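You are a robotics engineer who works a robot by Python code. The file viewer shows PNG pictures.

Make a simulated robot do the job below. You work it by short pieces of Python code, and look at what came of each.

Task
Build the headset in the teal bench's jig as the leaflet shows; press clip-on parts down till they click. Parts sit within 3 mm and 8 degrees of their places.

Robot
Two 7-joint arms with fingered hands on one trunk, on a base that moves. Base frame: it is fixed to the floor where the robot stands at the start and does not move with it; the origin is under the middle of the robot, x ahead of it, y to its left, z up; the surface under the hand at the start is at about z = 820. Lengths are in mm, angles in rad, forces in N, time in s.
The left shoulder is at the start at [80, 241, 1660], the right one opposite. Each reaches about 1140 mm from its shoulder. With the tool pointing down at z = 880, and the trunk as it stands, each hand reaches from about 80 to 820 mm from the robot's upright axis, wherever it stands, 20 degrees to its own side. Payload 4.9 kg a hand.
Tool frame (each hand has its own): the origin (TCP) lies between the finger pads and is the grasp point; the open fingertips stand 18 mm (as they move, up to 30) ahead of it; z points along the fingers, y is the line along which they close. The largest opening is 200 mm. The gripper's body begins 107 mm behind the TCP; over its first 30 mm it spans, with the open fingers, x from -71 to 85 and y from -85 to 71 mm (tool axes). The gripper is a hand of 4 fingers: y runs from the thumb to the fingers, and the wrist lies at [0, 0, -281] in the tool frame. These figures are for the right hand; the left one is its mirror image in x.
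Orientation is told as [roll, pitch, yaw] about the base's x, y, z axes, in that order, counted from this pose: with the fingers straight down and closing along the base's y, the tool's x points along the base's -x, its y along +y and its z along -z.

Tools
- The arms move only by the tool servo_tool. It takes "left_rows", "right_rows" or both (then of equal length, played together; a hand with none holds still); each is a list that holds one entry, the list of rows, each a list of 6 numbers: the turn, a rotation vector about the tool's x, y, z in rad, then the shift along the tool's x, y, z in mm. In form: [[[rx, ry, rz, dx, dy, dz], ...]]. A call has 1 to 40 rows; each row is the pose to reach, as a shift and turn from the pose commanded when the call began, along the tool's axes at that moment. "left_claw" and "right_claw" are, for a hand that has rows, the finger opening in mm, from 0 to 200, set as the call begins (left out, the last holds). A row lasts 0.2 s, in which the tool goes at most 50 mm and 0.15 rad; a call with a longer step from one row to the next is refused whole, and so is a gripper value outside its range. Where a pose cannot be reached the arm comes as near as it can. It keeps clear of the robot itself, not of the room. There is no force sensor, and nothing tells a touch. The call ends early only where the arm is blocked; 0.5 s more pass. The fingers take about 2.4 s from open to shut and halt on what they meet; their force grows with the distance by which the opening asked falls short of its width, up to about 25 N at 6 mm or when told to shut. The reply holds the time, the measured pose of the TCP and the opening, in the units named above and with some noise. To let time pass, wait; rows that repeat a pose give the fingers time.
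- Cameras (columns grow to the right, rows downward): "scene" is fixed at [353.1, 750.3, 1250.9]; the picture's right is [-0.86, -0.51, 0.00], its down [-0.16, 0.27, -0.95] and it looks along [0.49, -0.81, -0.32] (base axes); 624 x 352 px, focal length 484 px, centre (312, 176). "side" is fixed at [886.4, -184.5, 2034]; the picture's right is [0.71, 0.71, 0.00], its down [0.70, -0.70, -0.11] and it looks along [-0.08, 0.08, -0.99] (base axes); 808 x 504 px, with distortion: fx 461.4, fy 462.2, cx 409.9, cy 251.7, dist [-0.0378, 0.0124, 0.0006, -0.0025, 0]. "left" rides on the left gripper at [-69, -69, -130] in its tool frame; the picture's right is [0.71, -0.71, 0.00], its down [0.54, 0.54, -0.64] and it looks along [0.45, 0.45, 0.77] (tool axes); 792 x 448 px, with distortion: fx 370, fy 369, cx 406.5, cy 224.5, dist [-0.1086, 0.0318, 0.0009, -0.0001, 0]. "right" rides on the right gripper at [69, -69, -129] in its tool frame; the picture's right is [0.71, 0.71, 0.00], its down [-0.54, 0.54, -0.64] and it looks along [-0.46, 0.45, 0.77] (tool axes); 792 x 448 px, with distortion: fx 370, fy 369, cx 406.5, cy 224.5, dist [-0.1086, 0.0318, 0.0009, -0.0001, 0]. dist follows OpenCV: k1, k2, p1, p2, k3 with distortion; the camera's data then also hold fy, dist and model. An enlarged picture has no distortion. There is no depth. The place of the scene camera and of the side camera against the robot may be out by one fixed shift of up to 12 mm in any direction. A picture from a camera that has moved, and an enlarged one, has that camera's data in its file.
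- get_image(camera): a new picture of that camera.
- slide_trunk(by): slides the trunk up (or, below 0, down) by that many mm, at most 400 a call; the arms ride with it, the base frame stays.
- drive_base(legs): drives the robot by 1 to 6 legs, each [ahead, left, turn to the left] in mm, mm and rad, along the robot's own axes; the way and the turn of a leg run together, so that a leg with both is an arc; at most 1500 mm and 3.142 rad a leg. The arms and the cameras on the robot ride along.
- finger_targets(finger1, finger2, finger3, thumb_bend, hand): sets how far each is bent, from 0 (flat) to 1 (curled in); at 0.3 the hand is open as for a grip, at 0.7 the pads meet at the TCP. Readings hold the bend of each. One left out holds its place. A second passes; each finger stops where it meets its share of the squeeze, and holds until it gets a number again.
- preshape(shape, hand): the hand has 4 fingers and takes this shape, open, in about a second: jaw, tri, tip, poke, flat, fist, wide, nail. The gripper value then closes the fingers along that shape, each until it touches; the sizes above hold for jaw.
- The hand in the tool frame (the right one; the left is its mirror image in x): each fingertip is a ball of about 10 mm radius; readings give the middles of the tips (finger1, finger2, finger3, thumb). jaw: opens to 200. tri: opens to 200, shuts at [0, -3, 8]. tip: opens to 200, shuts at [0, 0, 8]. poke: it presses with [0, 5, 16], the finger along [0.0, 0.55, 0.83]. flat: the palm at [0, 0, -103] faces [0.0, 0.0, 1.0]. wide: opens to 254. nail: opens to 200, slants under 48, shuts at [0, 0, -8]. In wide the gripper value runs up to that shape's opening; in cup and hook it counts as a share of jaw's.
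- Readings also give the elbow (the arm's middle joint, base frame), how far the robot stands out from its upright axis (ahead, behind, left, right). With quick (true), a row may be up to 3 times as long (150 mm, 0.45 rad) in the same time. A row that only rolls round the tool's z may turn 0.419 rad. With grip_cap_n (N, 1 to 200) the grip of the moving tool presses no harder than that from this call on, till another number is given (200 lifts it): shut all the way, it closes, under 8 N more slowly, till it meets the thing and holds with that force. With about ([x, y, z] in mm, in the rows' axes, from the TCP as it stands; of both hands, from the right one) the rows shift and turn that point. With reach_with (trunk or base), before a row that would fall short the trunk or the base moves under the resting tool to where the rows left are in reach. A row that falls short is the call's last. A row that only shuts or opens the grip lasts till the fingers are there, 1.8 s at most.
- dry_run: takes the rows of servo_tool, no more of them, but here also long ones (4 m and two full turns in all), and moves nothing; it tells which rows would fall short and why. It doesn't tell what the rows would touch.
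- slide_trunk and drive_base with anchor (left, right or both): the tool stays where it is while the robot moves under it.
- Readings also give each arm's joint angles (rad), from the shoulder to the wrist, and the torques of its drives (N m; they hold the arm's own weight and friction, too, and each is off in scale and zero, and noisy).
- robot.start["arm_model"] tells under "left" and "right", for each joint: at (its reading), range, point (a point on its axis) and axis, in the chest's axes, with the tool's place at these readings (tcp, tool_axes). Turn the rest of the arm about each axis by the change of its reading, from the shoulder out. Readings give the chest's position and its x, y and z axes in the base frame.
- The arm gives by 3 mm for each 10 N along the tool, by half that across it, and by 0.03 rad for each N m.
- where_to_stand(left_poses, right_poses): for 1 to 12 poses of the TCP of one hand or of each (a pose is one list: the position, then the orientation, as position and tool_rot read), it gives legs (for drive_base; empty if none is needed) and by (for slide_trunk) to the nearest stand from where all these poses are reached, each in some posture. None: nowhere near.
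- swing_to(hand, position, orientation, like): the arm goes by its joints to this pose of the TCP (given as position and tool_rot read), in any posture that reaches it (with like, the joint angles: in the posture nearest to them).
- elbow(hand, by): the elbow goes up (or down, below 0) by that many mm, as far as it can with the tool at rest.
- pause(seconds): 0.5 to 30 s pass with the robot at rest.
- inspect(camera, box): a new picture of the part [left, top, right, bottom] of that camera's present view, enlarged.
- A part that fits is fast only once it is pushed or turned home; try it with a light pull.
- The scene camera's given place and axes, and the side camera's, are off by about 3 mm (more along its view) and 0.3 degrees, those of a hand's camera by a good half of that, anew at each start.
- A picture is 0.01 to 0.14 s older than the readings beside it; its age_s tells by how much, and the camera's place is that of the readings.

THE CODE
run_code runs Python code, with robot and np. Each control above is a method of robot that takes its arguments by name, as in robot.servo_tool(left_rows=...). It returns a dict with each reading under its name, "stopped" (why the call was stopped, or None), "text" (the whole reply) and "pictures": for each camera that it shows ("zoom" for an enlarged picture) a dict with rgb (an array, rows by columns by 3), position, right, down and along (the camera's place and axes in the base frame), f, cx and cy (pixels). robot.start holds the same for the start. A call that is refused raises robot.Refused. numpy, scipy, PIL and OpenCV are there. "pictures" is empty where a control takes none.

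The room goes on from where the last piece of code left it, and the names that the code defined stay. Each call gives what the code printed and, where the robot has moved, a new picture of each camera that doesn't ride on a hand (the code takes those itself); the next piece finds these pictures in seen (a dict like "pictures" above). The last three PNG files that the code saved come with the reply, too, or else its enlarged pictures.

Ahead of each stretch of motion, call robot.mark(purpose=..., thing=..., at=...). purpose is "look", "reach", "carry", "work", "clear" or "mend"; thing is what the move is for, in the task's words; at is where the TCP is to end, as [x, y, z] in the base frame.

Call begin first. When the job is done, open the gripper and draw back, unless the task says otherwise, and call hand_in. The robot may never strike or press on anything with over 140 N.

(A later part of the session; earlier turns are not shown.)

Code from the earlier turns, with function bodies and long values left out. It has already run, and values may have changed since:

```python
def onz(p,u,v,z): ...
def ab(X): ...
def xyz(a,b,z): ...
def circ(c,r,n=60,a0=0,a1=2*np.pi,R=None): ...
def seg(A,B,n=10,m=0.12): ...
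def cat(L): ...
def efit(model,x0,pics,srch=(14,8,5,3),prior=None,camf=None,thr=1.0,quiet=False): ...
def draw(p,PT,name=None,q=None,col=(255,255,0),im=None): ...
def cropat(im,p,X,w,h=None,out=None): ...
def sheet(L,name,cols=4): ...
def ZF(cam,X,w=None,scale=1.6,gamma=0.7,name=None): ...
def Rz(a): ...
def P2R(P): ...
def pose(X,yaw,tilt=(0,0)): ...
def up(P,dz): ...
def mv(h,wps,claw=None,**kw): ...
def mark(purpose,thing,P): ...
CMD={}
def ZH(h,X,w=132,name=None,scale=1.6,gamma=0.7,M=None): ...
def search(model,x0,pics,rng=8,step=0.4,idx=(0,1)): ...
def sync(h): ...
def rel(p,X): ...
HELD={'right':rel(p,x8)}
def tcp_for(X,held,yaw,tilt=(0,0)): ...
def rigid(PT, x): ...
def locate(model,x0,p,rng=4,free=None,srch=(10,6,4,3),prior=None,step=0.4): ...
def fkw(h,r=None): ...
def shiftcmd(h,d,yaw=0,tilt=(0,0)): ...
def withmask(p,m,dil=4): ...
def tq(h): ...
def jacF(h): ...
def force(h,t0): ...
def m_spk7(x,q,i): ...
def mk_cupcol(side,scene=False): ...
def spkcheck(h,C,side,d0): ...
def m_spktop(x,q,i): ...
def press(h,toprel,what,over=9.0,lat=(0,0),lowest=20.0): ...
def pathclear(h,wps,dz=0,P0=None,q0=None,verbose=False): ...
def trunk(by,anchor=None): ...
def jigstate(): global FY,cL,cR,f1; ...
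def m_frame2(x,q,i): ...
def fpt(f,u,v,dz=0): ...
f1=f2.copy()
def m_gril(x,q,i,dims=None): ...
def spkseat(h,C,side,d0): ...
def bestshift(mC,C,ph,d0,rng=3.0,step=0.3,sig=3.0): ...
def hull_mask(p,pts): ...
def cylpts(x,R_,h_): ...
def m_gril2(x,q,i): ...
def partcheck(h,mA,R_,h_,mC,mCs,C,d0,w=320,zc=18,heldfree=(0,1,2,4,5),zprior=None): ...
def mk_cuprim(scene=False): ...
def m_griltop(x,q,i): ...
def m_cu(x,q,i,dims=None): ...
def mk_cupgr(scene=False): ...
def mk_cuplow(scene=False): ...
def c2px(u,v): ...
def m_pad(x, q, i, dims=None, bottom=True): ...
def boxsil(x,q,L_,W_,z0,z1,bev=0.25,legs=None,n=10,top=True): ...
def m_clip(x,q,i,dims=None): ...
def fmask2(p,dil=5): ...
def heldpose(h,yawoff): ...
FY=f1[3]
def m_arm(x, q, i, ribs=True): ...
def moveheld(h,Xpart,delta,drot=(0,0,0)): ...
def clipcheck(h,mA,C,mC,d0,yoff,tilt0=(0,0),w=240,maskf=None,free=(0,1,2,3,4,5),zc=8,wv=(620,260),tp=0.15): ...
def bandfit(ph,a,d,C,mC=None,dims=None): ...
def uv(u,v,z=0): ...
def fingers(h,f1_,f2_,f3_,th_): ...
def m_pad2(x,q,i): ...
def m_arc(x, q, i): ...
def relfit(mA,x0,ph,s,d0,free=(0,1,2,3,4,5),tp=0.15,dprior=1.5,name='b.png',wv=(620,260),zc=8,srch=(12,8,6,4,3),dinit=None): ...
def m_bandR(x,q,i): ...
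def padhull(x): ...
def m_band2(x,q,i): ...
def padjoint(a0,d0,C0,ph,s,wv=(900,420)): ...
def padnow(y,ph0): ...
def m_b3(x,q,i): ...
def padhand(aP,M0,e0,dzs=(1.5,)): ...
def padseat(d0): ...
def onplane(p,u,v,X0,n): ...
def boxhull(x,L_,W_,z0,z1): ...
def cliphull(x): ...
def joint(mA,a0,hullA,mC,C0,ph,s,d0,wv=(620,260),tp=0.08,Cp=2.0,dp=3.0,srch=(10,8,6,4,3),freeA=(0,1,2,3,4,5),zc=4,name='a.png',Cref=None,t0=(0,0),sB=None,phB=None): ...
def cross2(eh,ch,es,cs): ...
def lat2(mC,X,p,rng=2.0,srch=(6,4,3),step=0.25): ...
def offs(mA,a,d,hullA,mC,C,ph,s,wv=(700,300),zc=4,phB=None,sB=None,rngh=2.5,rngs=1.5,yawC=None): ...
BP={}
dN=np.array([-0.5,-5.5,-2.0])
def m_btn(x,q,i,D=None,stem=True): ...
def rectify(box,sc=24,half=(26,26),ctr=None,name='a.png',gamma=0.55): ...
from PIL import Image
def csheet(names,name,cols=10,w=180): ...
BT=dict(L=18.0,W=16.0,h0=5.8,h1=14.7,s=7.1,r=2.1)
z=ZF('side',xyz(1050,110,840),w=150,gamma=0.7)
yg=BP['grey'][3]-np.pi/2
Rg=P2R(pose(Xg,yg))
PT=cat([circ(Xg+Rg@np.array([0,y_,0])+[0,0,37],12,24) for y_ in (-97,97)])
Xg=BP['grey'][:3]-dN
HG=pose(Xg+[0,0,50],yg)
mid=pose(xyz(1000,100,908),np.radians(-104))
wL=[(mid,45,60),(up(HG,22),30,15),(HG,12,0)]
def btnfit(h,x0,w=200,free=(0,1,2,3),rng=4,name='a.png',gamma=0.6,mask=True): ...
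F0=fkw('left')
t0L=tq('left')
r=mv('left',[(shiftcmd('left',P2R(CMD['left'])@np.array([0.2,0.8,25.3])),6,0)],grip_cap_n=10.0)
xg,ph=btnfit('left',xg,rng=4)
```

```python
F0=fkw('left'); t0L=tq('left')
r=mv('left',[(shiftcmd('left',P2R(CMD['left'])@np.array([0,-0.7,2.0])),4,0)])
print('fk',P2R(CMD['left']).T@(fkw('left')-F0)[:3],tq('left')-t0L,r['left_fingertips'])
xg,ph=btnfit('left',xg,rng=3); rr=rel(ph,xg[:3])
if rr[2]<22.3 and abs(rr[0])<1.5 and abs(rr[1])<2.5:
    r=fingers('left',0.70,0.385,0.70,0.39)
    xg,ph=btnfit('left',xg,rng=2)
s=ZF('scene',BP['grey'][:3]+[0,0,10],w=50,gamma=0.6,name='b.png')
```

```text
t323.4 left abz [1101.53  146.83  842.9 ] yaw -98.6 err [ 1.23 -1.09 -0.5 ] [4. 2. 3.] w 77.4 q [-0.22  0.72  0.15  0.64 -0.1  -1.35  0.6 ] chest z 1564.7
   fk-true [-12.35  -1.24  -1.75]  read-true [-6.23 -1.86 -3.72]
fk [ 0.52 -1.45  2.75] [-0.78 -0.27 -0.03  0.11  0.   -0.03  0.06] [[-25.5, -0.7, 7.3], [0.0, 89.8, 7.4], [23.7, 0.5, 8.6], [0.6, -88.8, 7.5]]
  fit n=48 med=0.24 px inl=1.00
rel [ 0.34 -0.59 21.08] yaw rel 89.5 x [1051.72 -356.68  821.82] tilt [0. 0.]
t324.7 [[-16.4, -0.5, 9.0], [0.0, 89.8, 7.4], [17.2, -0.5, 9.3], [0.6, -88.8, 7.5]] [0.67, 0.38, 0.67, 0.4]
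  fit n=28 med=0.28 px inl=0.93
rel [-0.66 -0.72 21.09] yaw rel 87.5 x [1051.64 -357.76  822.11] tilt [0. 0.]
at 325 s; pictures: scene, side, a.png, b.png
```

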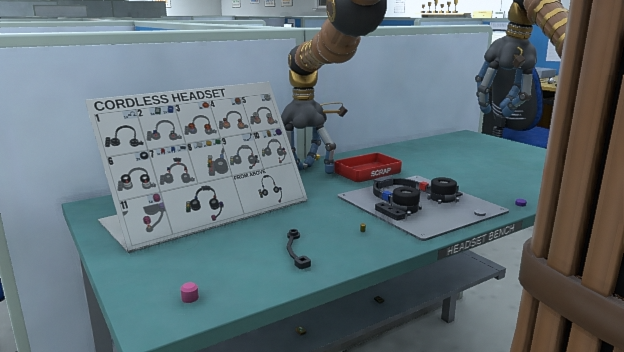

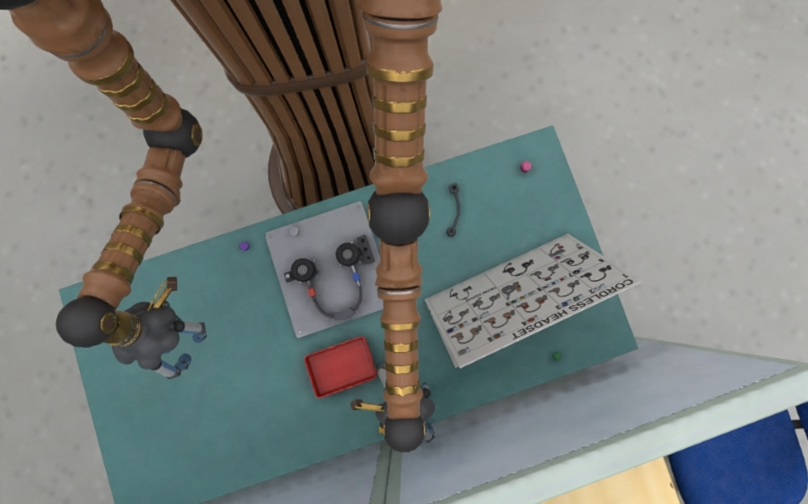

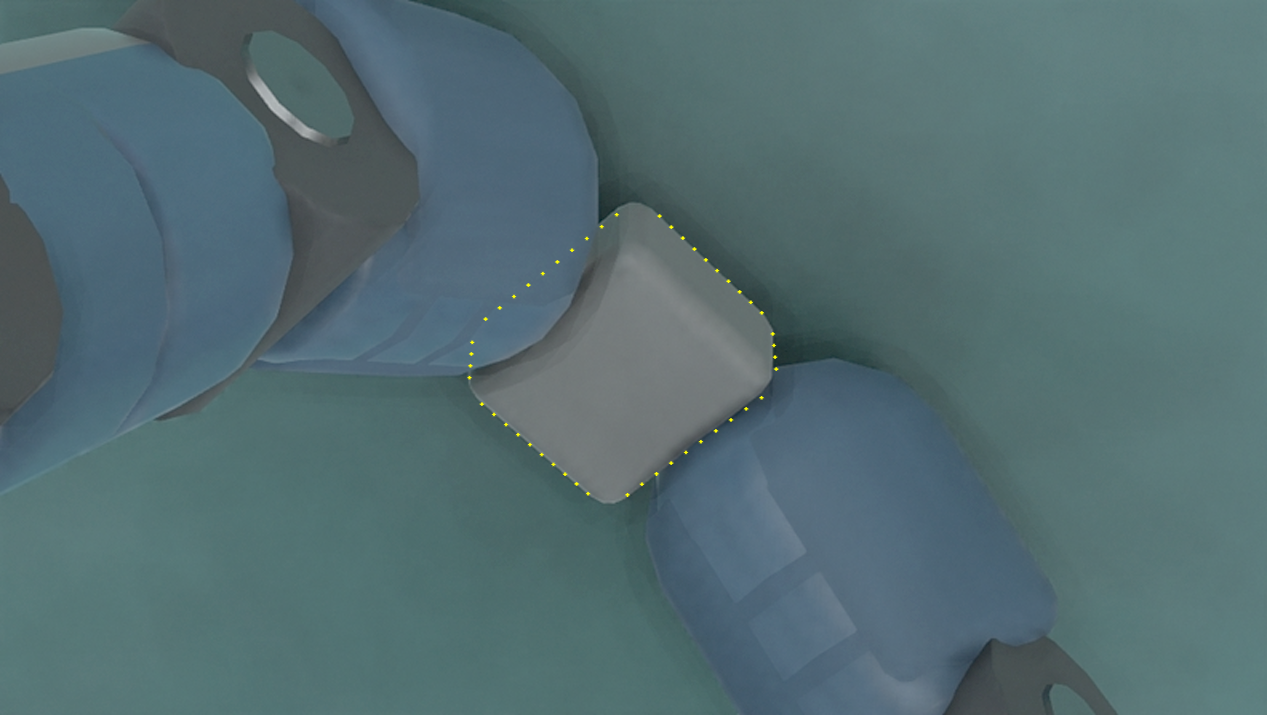

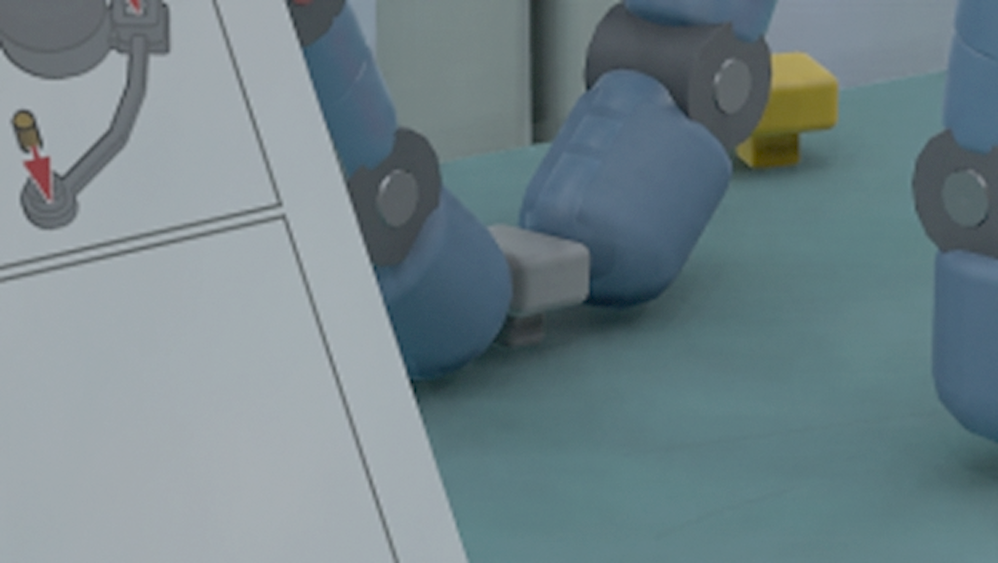

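```python
CH={k:fpt(f1,u_,106) for k,u_ in (('grey',24),('yellow',0),('green',-24))}
for k in CH: CH[k][2]=838.3
mark('carry','grey button',CH['grey']+[0,0,25])
r=mv('left',[(up(CMD['left'],12),4,0)])
print(r['left_fingertips'])
HELD['left']=np.array([-0.5,-0.6,22.0]); yoffL=np.radians(88.5)
def btnheld(h,d0,yoff,tilt0=(0,0),X=None,ws=60,wv=(560,330),tp=0.15,dinit=None):
    x0=heldpose(h,yoff); x0[4:6]=tilt0
    ph=fmask2(ZH(h,x0[:3]+[0,0,8],w=220,gamma=0.55)); s=fmask2(ZF('scene',x0[:3]+d0+[0,0,5] if X is None else X,w=ws,gamma=0.6),3)
    x0=search(m_btn,x0,[ph],rng=2.5,step=0.4)
    a,d=relfit(m_btn,x0,ph,s,np.array(d0),zc=8,wv=wv,tp=tp,dinit=dinit)
    return a,d,ph,s
a_,dL,ph,s=btnheld('left',np.array([-0.7,-4.5,-2.5]),yoffL)
```

```text
t325.7 left abz [1101.8   146.97  854.9 ] yaw -98.6 err [ 1.53 -1.09 -0.5 ] [4. 0. 3.] w 75.0 q [-0.23  0.7   0.15  0.71 -0.1  -1.4   0.6 ] chest z 1564.7
   fk-true [-12.01  -1.5   -0.04]  read-true [-5.96 -1.72 -3.72]
[[-15.6, -1.2, 10.4], [0.0, 89.8, 7.4], [16.6, 0.2, 11.3], [0.6, -88.8, 7.5]]
  fit n=54 med=0.14 px inl=1.00
rel [-0.57 -1.14 24.14] yaw-FY 14.0 tilt about u,v [0.93 0.1 ] d [-1.93 -5.52 -2.06]
at 326 s; pictures: scene, side, b.png
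```

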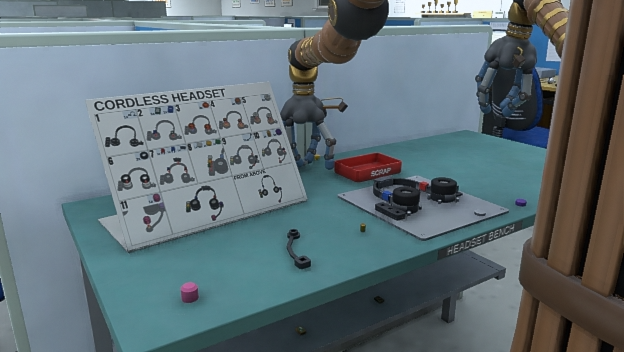

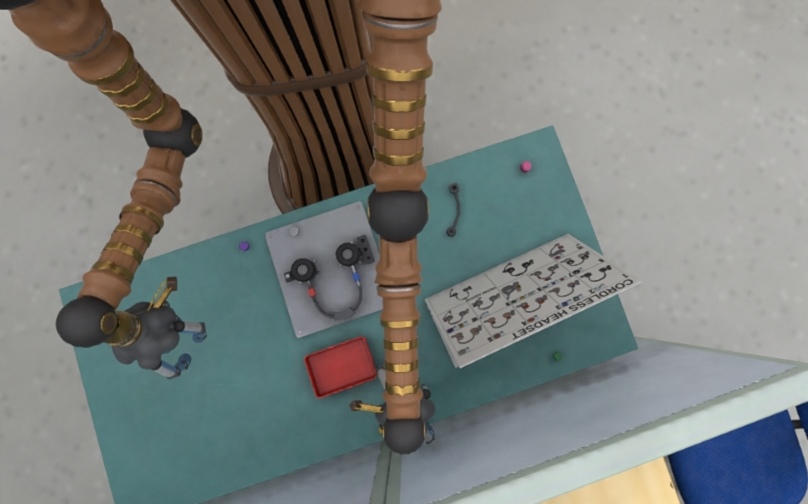

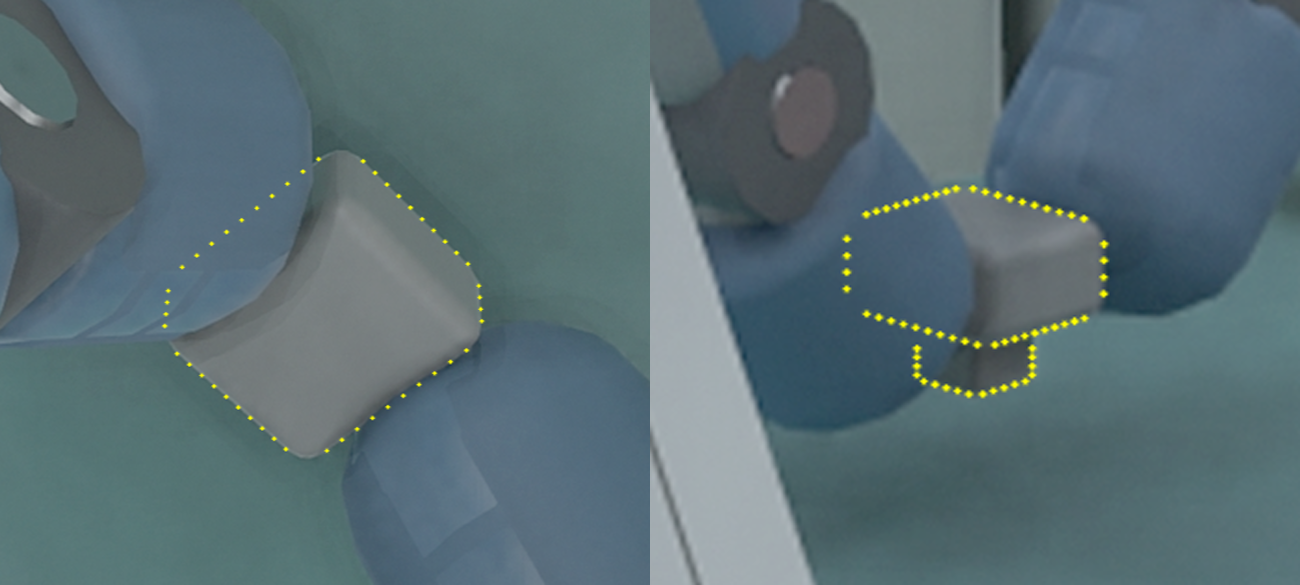

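```python
HELD['left']=rel(ph,a_[:3]); yoffL=a_[3]-ph['M'][5]; print(np.degrees(yoffL))
sync('left')
yawT=FY+np.pi/2-yoffL
dB=np.array([0.0,-5.5,-2.0])
T=tcp_for(CH['grey']-dB+[0,0,24],HELD['left'],yawT)
A=up(CMD['left'],48); A[:3]+=xyz(-15,-3,0)
Bm=pose(xyz(930,115,910),np.radians(-62))
wL=[(A,20,25),(Bm,45,60),(up(T,22),40,15),(T,10,0)]
q=pathclear('left',wL); print(ab(T[:3]),np.degrees(T[5]))
mark('carry','grey button',up(T,-24))
r=mv('left',wL)
print(r['left_fingertips'])
a_,dL,ph,s=btnheld('left',dB,yoffL,X=CH['grey']+[0,0,18],ws=70)
ZH('left',CH['grey']-dL+uv(-10,0,5),w=260,gamma=0.5,name='a.png');
```

```text
87.08342018383414
15 rows {'fore': 95, 'wrist': 117, 'neck': 99, 'hand': 59, 'cam': 200, 'wall_hand': 49, 'wall_cam': 145, '-err': -0.0} q [-0.61 -0.16  0.16  1.96  0.03 -1.8   2.26]
[731.62 167.73 888.44] -22.588572719221347
t329.1 left abz [729.98 169.07 891.  ] yaw -22.6 err [-0.87  1.93  2.56] [ 3. -2.  0.] w 74.7 q [-0.62 -0.17  0.16  1.98  0.02 -1.8   2.27] chest z 1565.1
   fk-true [-10.93  -0.96   0.76]  read-true [-7.6  -0.38 -1.16]
[[-15.6, -1.2, 10.4], [0.0, 89.8, 7.4], [16.1, 0.1, 10.3], [0.6, -88.8, 7.5]]
  fit n=59 med=0.24 px inl=0.93
rel [-0.99 -1.71 23.89] yaw-FY 89.8 tilt about u,v [-1.51  0.15] d [-1.65 -5.99 -2.16]
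at 329 s; pictures: scene, side, b.png, a.png
```

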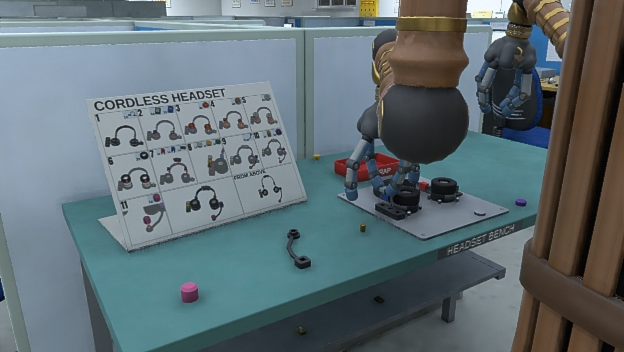

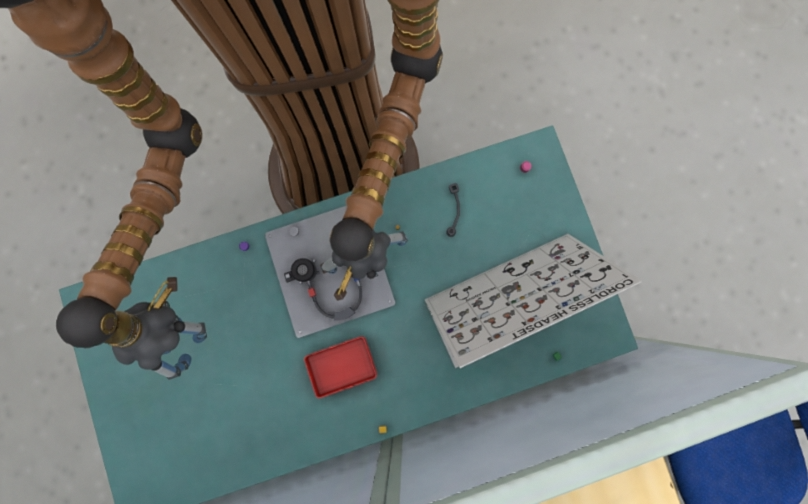

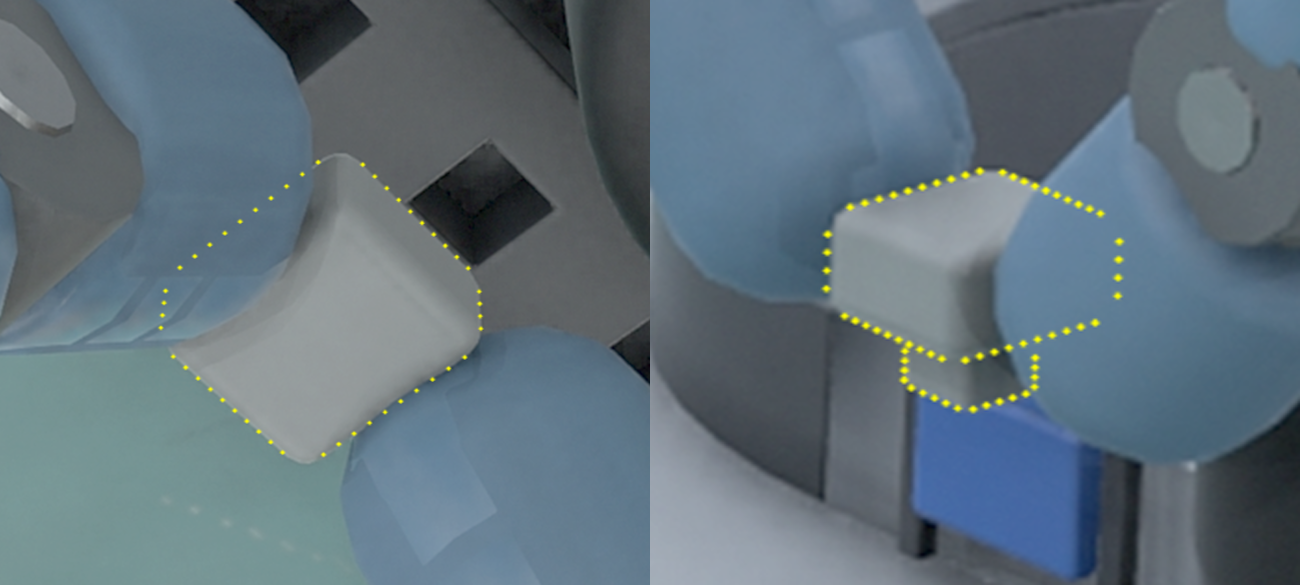

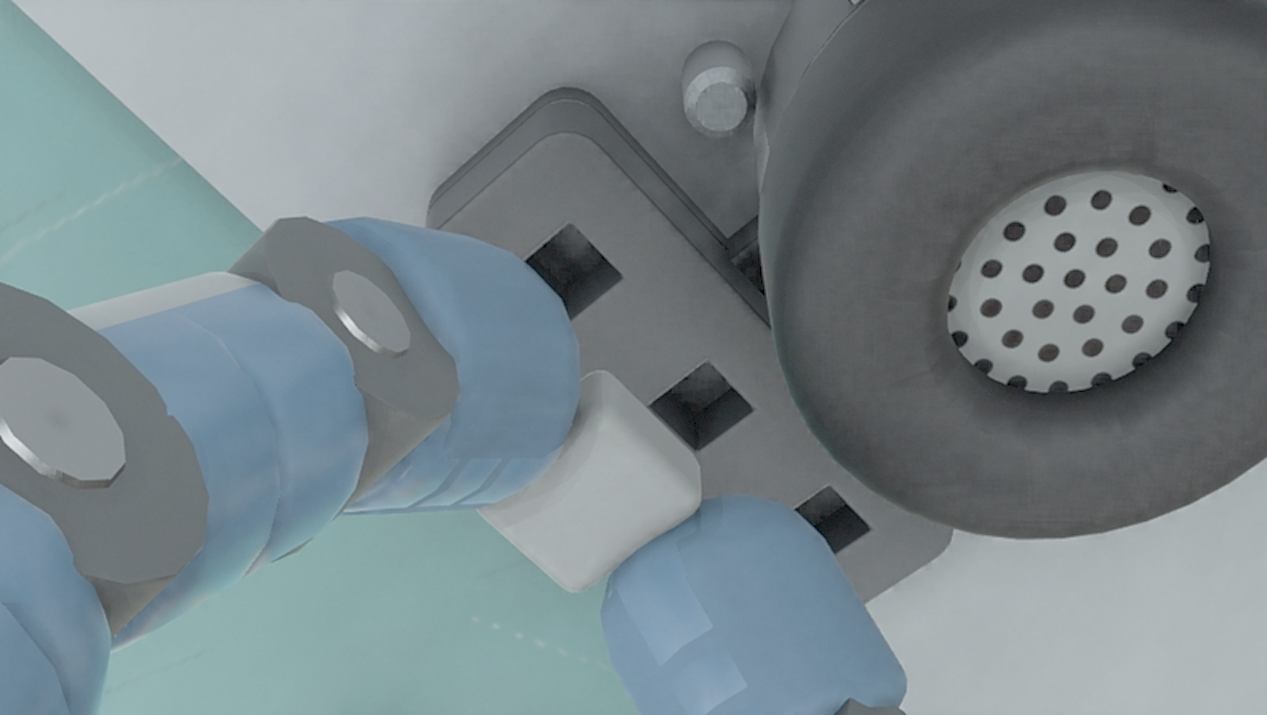

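```python
BK=dict(p=24.0,su=9.0,sv=9.0,hv=12.0,hu=36.0)
def m_blk(x,q,i,D=None):
    """x: middle hole's centre on the block top, yaw"""
    D=D or BK; x6=np.r_[x[:3],x[3],0,0]; L=[]; a,b=D['su']/2,D['sv']/2; c=Rz(x[3]).T@(q['position']-x[:3])
    for k in D.get('holes',(-1,0,1)):
        u=k*D['p']; L+=[seg((u-a,s_*b,0),(u+a,s_*b,0),7) for s_ in (1,-1)]+[seg((u+s_*a,-b,0),(u+s_*a,b,0),7) for s_ in (1,-1)]
    if D.get('edges',True):
        L+=[seg((-D['hu']+6,s_*D['hv'],0),(D['hu']-6,s_*D['hv'],0),24,0.02) for s_ in (1,-1) if not (s_<0 and c[1]<0 and False)]
        L+=[seg((s_*D['hu'],-D['hv']+6,0),(s_*D['hu'],D['hv']-6,0),7,0.02) for s_ in (1,-1)]
    return rigid(cat(L),x6)
def btnhull(x): return boxhull(x,BT['L'],BT['W'],0,BT['h1'])
def cushmask(p,d):
    pts=np.vstack([circ(fpt(f1,0,60)*[1,1,0]+[0,0,z_]-d,r_,36)[0] for z_,r_ in ((845,30.5),(862,30.5),(867,28),(869.5,24))]); return hull_mask(p,pts)
CM=CH['yellow'].copy()
phB=fmask2(ZH('left',CM-dL+uv(5,0,0),w=260,gamma=0.5,M=ph['M'])); q=withmask(withmask(phB,hull_mask(phB,btnhull(a_)),3),cushmask(phB,dL),3)
x=search(lambda x,q,i:m_blk(x,q,i,dict(BK,edges=False)),np.r_[CM-dL,FY],[q],rng=4,step=0.4)
def mod(y,q,i): return m_blk(y[:4],q,i,dict(p=24.0,su=y[4],sv=y[5],hv=y[6],hu=y[7]))
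y=efit(mod,np.r_[x,9,9,12,36],[q],srch=(8,6,4,3)); print(y,np.degrees(y[3]-FY),'d',CM-y[:3])
draw(phB,mod(y,phB,0),name='a.png',col=(0,255,0))
print('hand only: part-hole',Rz(y[3]).T@(a_[:3]-y[:3])-[24,0,0])
sB=fmask2(ZF('scene',CM+[0,0,10],w=70,gamma=0.55),3)
xs=lat2(lambda x,q,i:m_blk(x,q,i,dict(BK,edges=False)),np.r_[CM,FY],sB); print(Rz(FY).T@(xs[:3]-CM))
draw(sB,m_blk(xs,sB,0),name='b.png',col=(0,255,0));
```

```text
fit n=3 med=0.06 px inl=1.00
[  7082.19   1126.91   5819.07     -0.43    965.65  11174.44    430.34 -78779.35] 1.0853757595710742 d [-6373.69 -1297.68 -4980.77]
hand only: part-hole [-5270.44 -3811.09 -4951.96]
  fit n=83 med=0.47 px inl=1.00
[ 0.17  0.3  -0.07]
at 329 s; pictures: a.png, b.png
```

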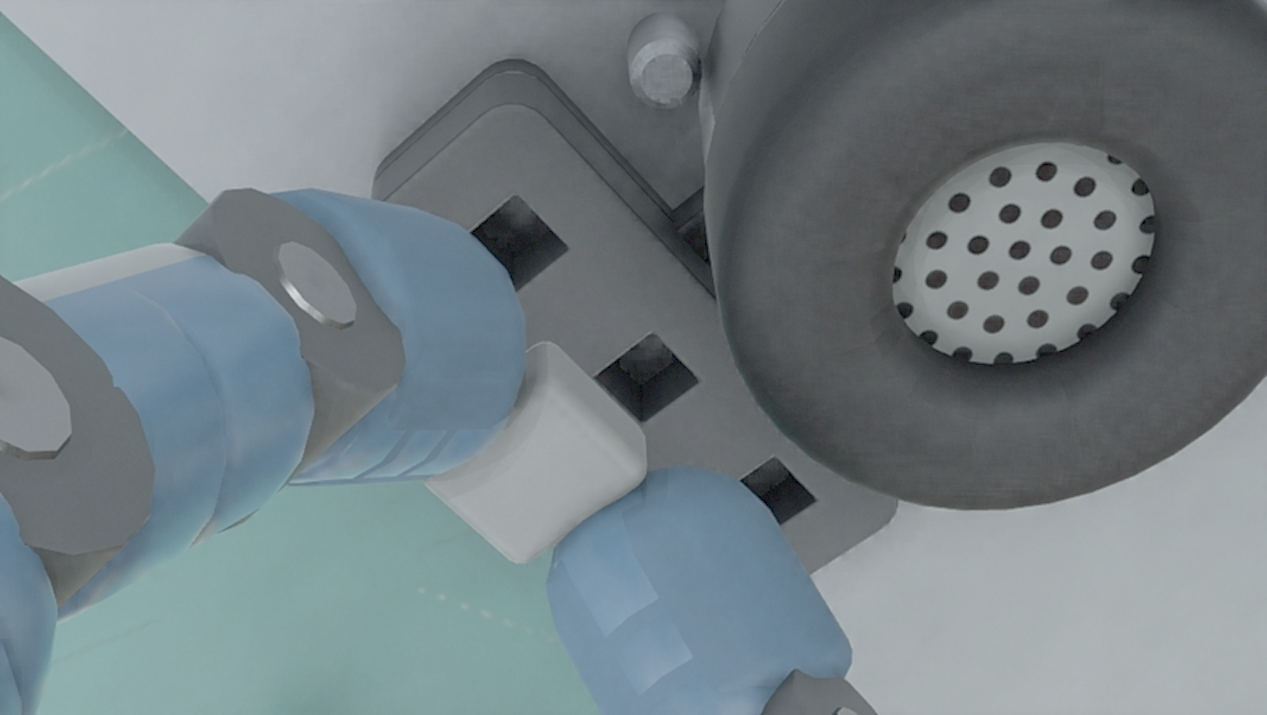

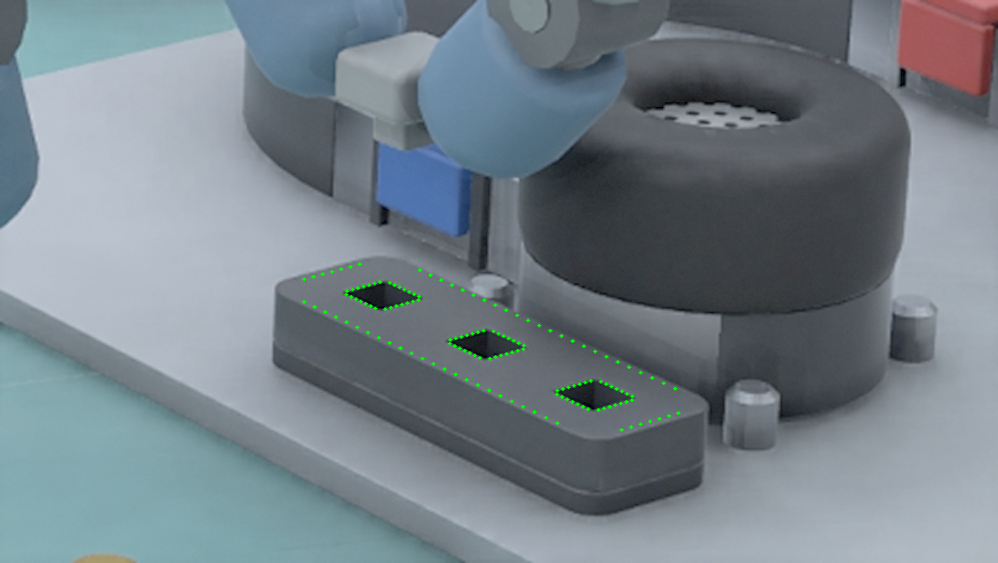

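```python
BK['edges']=False
def mod(y,q,i): return m_blk(y[:4],q,i,dict(p=24.0,su=y[4],sv=y[5],edges=False))
y=efit(mod,np.r_[x,9,9],[q],srch=(8,6,4,3)); print(x,y,np.degrees(y[3]-FY),'d',xs[:3]-y[:3])
im=draw(phB,mod(y,phB,0),col=(0,255,0)); im=np.array(im).copy(); im[~q['_mask']]//=2; Image.fromarray(im).save('a.png')
print('hand only: part-hole',Rz(y[3]).T@(a_[:3]-y[:3])-[24,0,0])
```

```text
fit n=78 med=0.14 px inl=0.97
[ 711.36 -166.38  840.46   -0.45] [ 709.76 -166.97  837.88   -0.44    9.18    4.25] 0.04066334445045077 d [-0.97 -3.6   0.35]
hand only: part-hole [-3.02  1.9  29.23]
at 329 s; pictures: a.png
```

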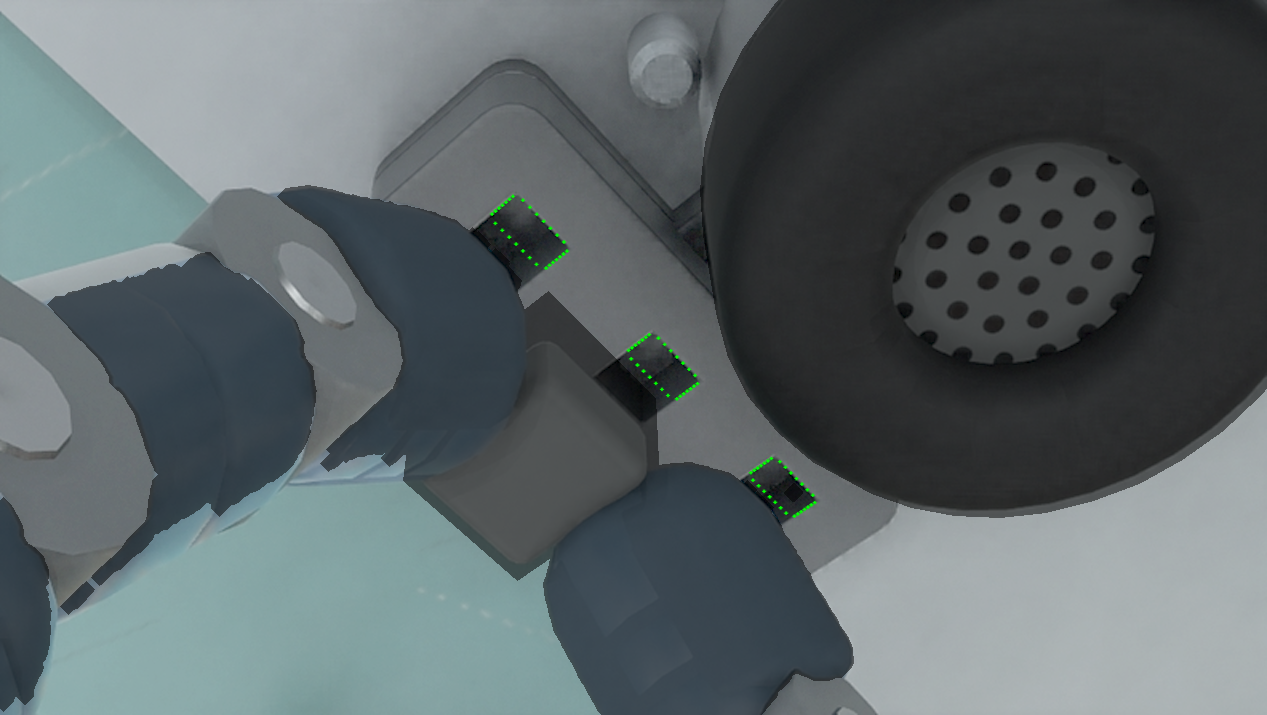

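```python
def btnhull(x):
    pts=np.array([[i*(BT['L']/2-0.7),j*(BT['W']/2-0.7),k] for i in (1,-1) for j in (1,-1) for k in (BT['h0']+0.6,BT['h1']-0.6)]+[[i*3.55,j*3.55,0] for i in (1,-1) for j in (1,-1)]); return rigid((pts,pts*0),x)[0]
q=withmask(withmask(phB,hull_mask(phB,btnhull(a_)),2),cushmask(phB,dL),3)
y=efit(mod,np.r_[y[:3]+uv(0,2.4,0),y[3],9.1,9.1],[q],srch=(6,4,3)); print(y,np.degrees(y[3]-FY),'d',xs[:3]-y[:3])
print('hand only: part-hole',Rz(y[3]).T@(a_[:3]-y[:3])-[24,0,0])
def m_edge(z_,q,i):
    hv,hu=z_; return rigid(cat([seg((2,-hv,0),(hu-7,-hv,0),20,0.02),seg((hu,-hv+7,0),(hu,hv-5,0),8,0.02),seg((-hu,-hv+7,0),(-hu,3,0),8,0.02)]),np.r_[y[:4],0,0])
z_=efit(m_edge,np.array([13.0,39.0]),[q],srch=(12,8,5,3)); print(z_)
draw(phB,m_edge(z_,phB,0),im=draw(phB,mod(y,phB,0),col=(0,255,0)),name='a.png')
aS=a_[:3]+dL
e,gap=cross2(a_[:3]-y[:3],a_[:3]-ph['position'],aS-xs[:3],aS-s['position']); print(Rz(FY).T@e-[24,0,0],gap,'scene',Rz(FY).T@(aS-xs[:3])-[24,0,0])
```

```text
fit n=61 med=0.12 px inl=0.98
[ 710.88 -164.56  837.83   -0.44    9.17    9.53] 0.05180990734117456 d [-2.09 -6.01  0.4 ]
hand only: part-hole [-2.99 -0.76 29.28]
  fit n=34 med=0.15 px inl=1.00
[12.97 37.82]
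[-3.8   0.28 27.26] 0.422891792555131 scene [-2.61 -0.53 26.72]
at 329 s; pictures: a.png
```

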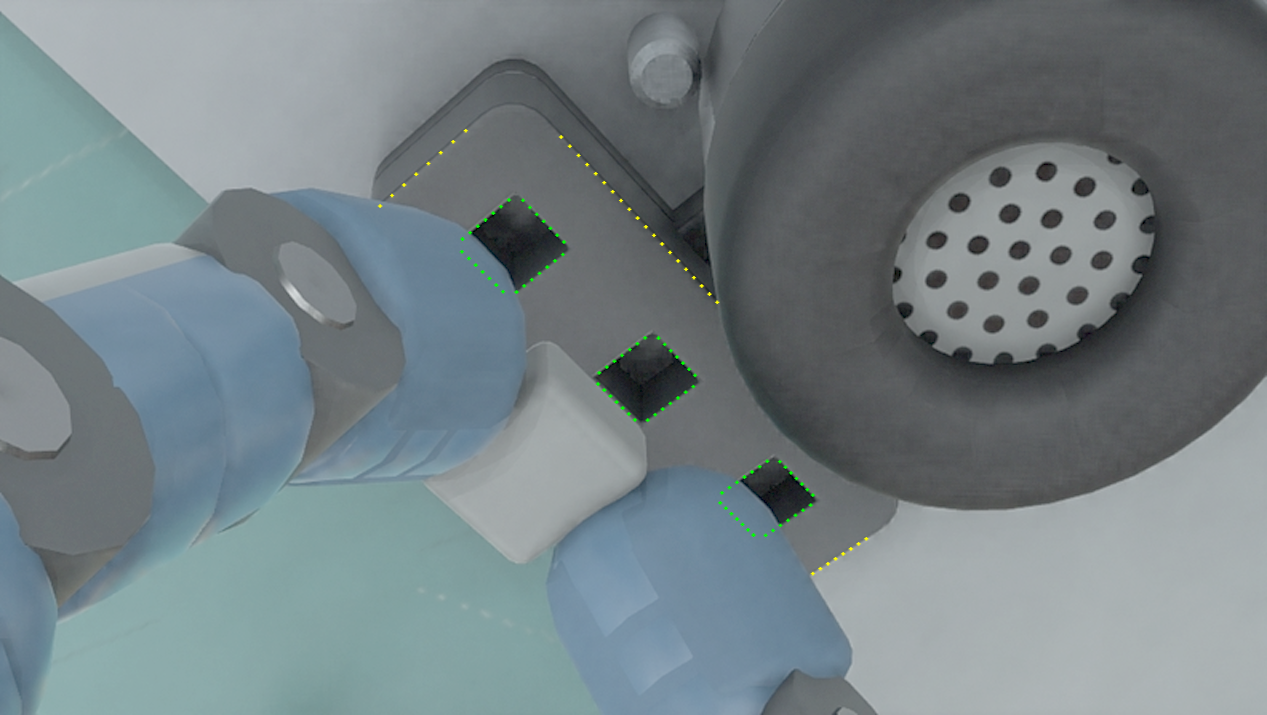

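```python
BK=dict(p=24.0,su=9.2,sv=9.3,hv=12.95,hu=37.8)
def m_blk(x,q,i,D=None):
    """x: middle hole's centre on the block top, yaw"""
    D=D or BK; x6=np.r_[x[:3],x[3],0,0]; L=[]; a,b=D['su']/2,D['sv']/2; hv,hu=D['hv'],D['hu']; far=np.linalg.norm(q['position']-x[:3])>500
    for k in OPEN:
        u=k*D['p']; L+=[seg((u-a,s_*b,0),(u+a,s_*b,0),7) for s_ in (1,-1)]+[seg((u+s_*a,-b,0),(u+s_*a,b,0),7) for s_ in (1,-1)]
    if not far or len(OPEN)<3:
        L+=[seg((-hu+7,s_*hv,0),(hu-7,s_*hv,0),30,0.02) for s_ in (1,-1)]+[seg((s_*hu,-hv+6,0),(s_*hu,hv-6,0),8,0.02) for s_ in (1,-1)]
    return rigid(cat(L),x6)
OPEN=[-1,0,1]; SEATED=[]
def btnoffs(h,k,d0,yoff,tilt0=(0,0),wv=(760,480),rngh=2.4):
    C=CM+uv(24*k,0,0)
    a,d,ph,s=btnheld(h,d0,yoff,tilt0,X=C+uv(-8*k,0,6),ws=66)
    aS=np.r_[a[:3]+d,a[3:]]
    phB=fmask2(ZH(h,C-d+uv(-6*k,0,0),w=260,gamma=0.5,M=ph['M']))
    qh=withmask(withmask(phB,hull_mask(phB,btnhull(a)),2),cushmask(phB,d),3); qs=withmask(s,hull_mask(s,btnhull(aS)),2)
    for kk in SEATED:
        xk=np.r_[CM+uv(24*kk,0,-BT['h0']),FY+np.pi/2,0,0]; qs=withmask(qs,hull_mask(s,boxhull(xk,18,16,5.8,14.7)),2); xk[:3]-=d; qh=withmask(qh,hull_mask(phB,boxhull(xk,19,17,5.8,14.7)),3)
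    Ch=lat2(m_blk,np.r_[CM-d,FY],qh,rng=rngh,srch=(6,4,3)); Cs=lat2(m_blk,np.r_[CM,FY],qs,rng=0.75)
    e,gap=cross2(a[:3]-Ch[:3],a[:3]-ph['position'],aS[:3]-Cs[:3],aS[:3]-s['position']); e=e-uv(24*k,0,0)
    U=Rz(FY).T; print('stem-hole uvz',U@e,'gap %.2f'%gap,'| hand',U@(a[:3]-Ch[:3])-[24*k,0,0],'scene',U@(aS[:3]-Cs[:3])-[24*k,0,0])
    i1=draw(phB,m_blk(Ch,phB,0),col=(0,255,0),im=draw(phB,m_btn(a,phB,0))); i2=draw(s,m_blk(Cs,s,1),col=(0,255,0),im=draw(s,m_btn(aS,s,1)))
    sheet([cropat(i1,phB,a[:3]+uv(-4*k,0,2),wv[0],wv[0]*.9,750),cropat(i2,s,C+uv(-8*k,0,4),wv[1],wv[1]*.9,750)],'a.png',2)
    HELD[h]=rel(ph,a[:3])
    return a,d,e,a[3]-ph['M'][5]
HELD['left']=rel(ph,a_[:3]); yoffL=a_[3]-ph['M'][5]
e=e-uv(24,0,0)
F0=fkw('left'); t0L=tq('left')
Q=shiftcmd('left',-e+[0,0,3.0]+uv(0.3,0,0.8)); Q1=Q.copy(); Q1[2]=CMD['left'][2]-8
r=mv('left',[(Q1,6,3),(Q,6,0)])
print('fk',Rz(FY).T@(fkw('left')-F0)[:3],force('left',t0L),r['left_fingertips'])
a_,dL,e,yoffL=btnoffs('left',1,dL,yoffL)
```

```text
t330.9 left abz [733.73 168.25 865.  ] yaw -22.7 err [-1.45  1.55  0.02] [ 3. -2. -2.] w 74.7 q [-0.62 -0.17  0.16  1.91  0.02 -1.74  2.26] chest z 1565.1
   fk-true [-11.34  -1.52  -2.15]  read-true [-7.95 -0.98 -3.7 ]
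fk [  3.69  -0.83 -26.37] (np.float64(-0.24150114096691944), array([ 0.02, -0.68, -0.62])) [[-15.6, -1.2, 10.4], [0.0, 89.8, 7.4], [16.1, 0.1, 10.3], [0.6, -88.8, 7.5]]
  fit n=56 med=0.16 px inl=0.88
rel [-0.56 -1.06 24.33] yaw-FY 90.0 tilt about u,v [0.95 1.1 ] d [-1.88 -5.64 -2.4 ]
  fit n=26 med=0.37 px inl=0.81
  fit n=60 med=0.47 px inl=0.87
stem-hole uvz [-1.01  1.09  0.88] gap 0.60 | hand [-0.56  1.1   1.39] scene [ 0.33 -0.54  0.04]
at 331 s; pictures: scene, side, b.png, a.png
```

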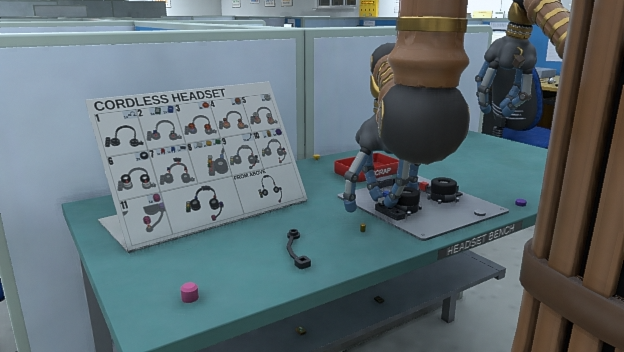

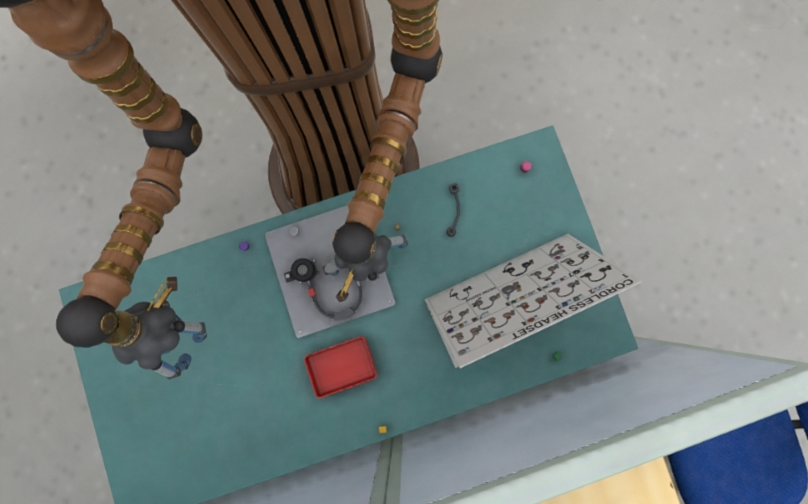

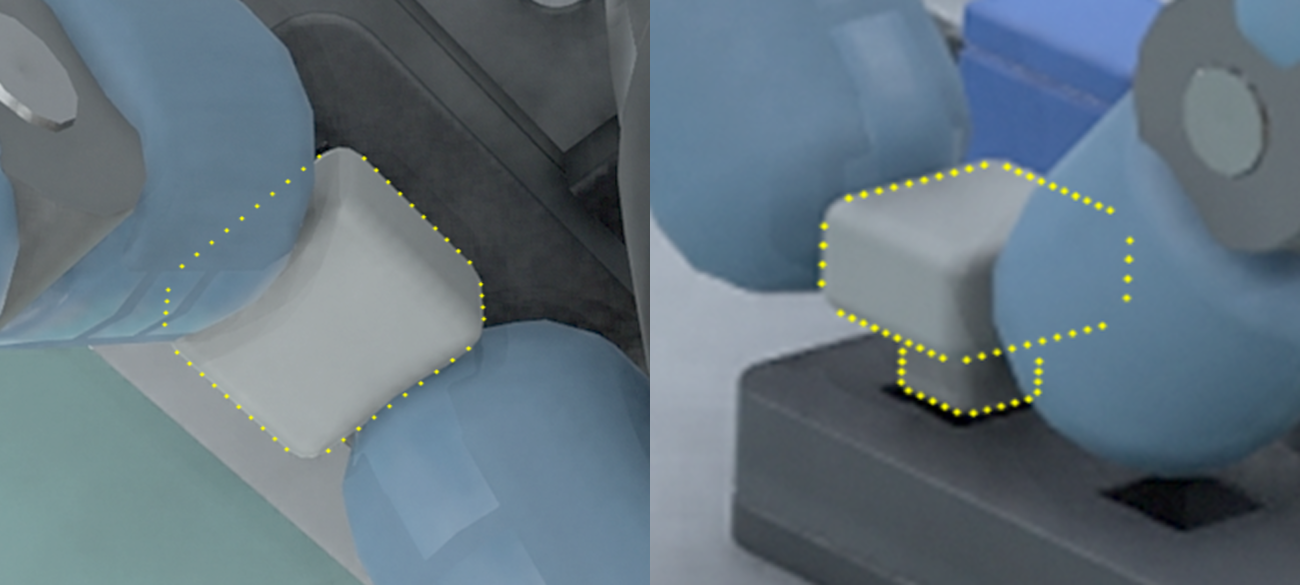

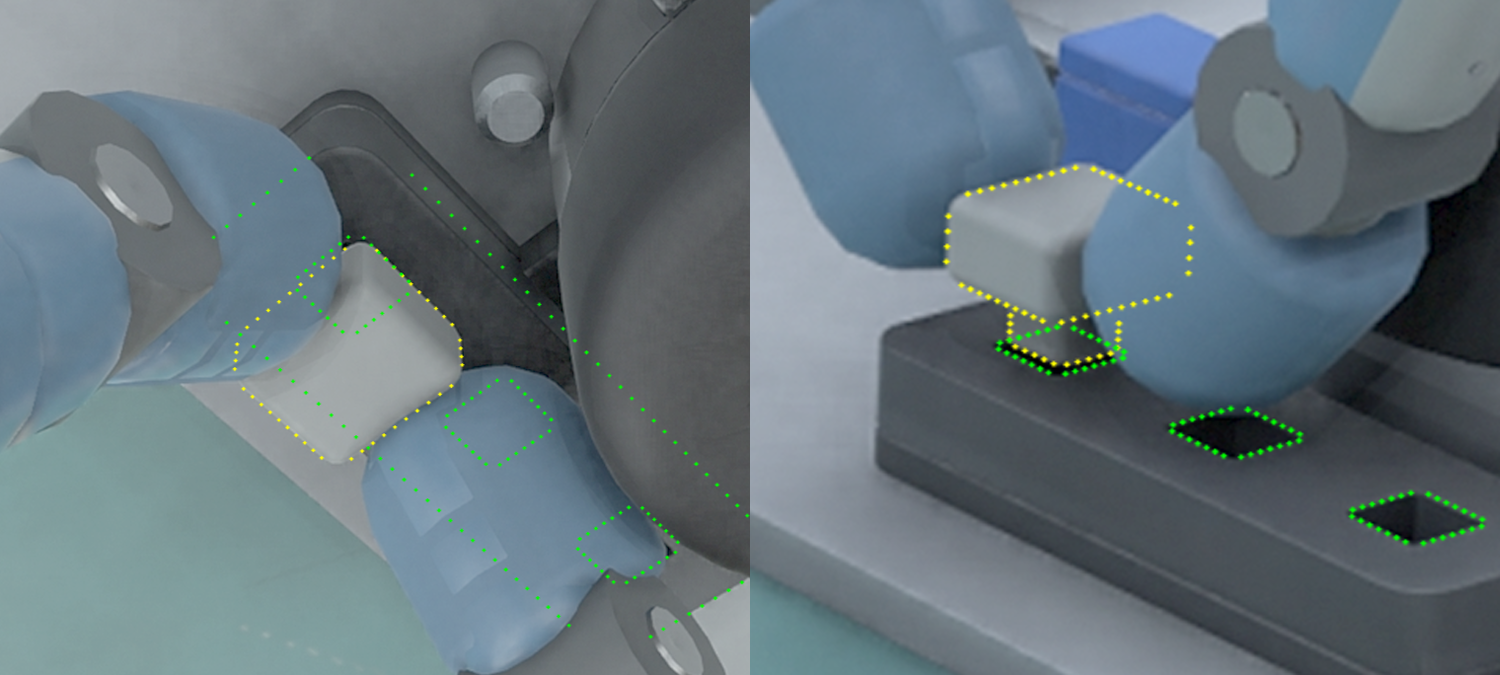

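```python
def m_blkh(x,q,i):
    # top edges plus the lower edge of the side that faces the camera
    x6=np.r_[x[:3],x[3],0,0]; hv,hu=BK['hv'],BK['hu']; c=Rz(x[3]).T@(q['position']-x[:3]); sv_=np.sign(c[1]); su_=np.sign(c[0])
    return cat([m_blk(x,q,i),rigid(cat([seg((-hu+7,sv_*hv,-BK['h']),(hu-7,sv_*hv,-BK['h']),30,0.02),seg((su_*hu,-hv+6,-BK['h']),(su_*hu,hv-6,-BK['h']),8,0.02)]),x6)])
BK['h']=12.0
ph=fmask2(ZH('left',a_[:3]+uv(-4,-4,0),w=260,gamma=0.4))
M_=ph['M']; a2=a_.copy(); a2[:3]=M_[:3]+P2R(M_)@HELD['left']
qh=withmask(withmask(ph,hull_mask(ph,btnhull(a2)),2),cushmask(ph,dL),3)
Ch=lat2(m_blk,np.r_[a2[:3]-uv(24,0,0.6),FY],qh,rng=0.5,srch=(6,4,3))
print(Rz(FY).T@(a2[:3]-Ch[:3])-[24,0,0])
draw(ph,m_blkh(Ch,ph,0),col=(0,255,0),im=draw(ph,m_btn(a2,ph,0)),name='a.png');
```

```text
fit n=30 med=0.20 px inl=0.93
[-0.72  0.22  1.17]
at 331 s; pictures: a.png
```

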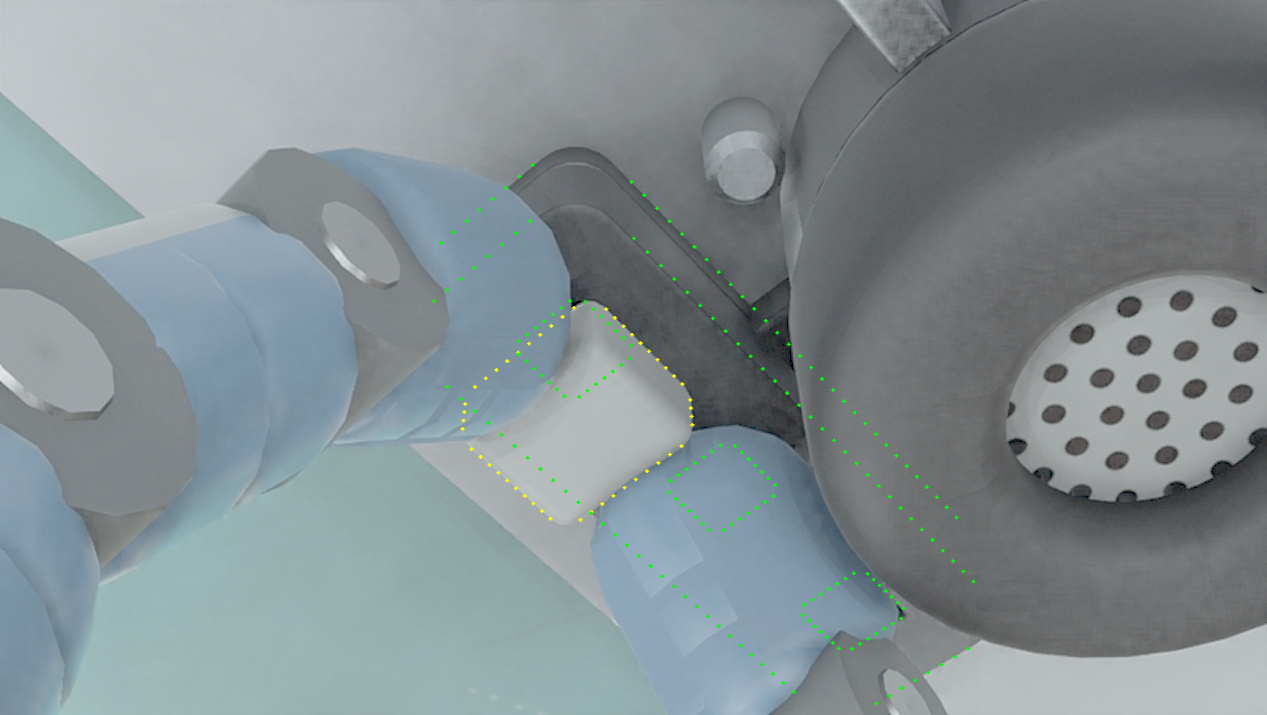

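```python
F0=fkw('left'); t0L=tq('left')
Q1=shiftcmd('left',uv(0.9,-0.6,0)); Q=up(Q1,-1.8)
r=mv('left',[(Q1,2,0),(Q,1.5,0)])
print('fk',Rz(FY).T@(fkw('left')-F0)[:3],force('left',t0L),r['left_fingertips'])
_mb=m_blk
def m_blk2(x,q,i): return _mb(x,q,i) if np.linalg.norm(q['position']-x[:3])>500 else m_blkh0(x,q,i)
def m_blkh0(x,q,i):
    x6=np.r_[x[:3],x[3],0,0]; hv,hu=BK['hv'],BK['hu']; c=Rz(x[3]).T@(q['position']-x[:3]); sv_=np.sign(c[1]); su_=np.sign(c[0])
    return cat([_mb(x,q,i),rigid(cat([seg((-hu+7,sv_*hv,-BK['h']),(hu-7,sv_*hv,-BK['h']),30,0.02),seg((su_*hu,-hv+6,-BK['h']),(su_*hu,hv-6,-BK['h']),8,0.02)]),x6)])
m_blk=m_blk2
a_,dL,e,yoffL=btnoffs('left',1,dL,yoffL,rngh=1.0)
```

```text
t331.5 left abz [736.37 167.66 864.4 ] yaw -22.7 err [0.09 0.78 1.22] [ 3. -2. -2.] w 74.7 q [-0.62 -0.17  0.16  1.91  0.02 -1.74  2.26] chest z 1565.1
   fk-true [-10.64  -1.32  -0.9 ]  read-true [-6.22 -0.99 -2.5 ]
fk [ 1.6  -0.41 -0.55] (np.float64(-0.14498678334503534), array([ 0.56, -1.91, -1.34])) [[-15.6, -1.2, 10.4], [0.0, 89.8, 7.4], [16.1, 0.1, 10.3], [0.6, -88.8, 7.5]]
  fit n=56 med=0.17 px inl=0.84
rel [-0.72 -1.28 24.23] yaw-FY 89.6 tilt about u,v [-0.06  0.16] d [-2.4  -5.36 -2.38]
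  fit n=31 med=0.43 px inl=0.71
  fit n=56 med=0.61 px inl=0.84
stem-hole uvz [ 3.28 -1.52 -0.71] gap 0.79 | hand [ 3.42 -1.11 -0.99] scene [ 2.53 -1.37 -0.44]
at 332 s; pictures: scene, side, b.png, a.png
```

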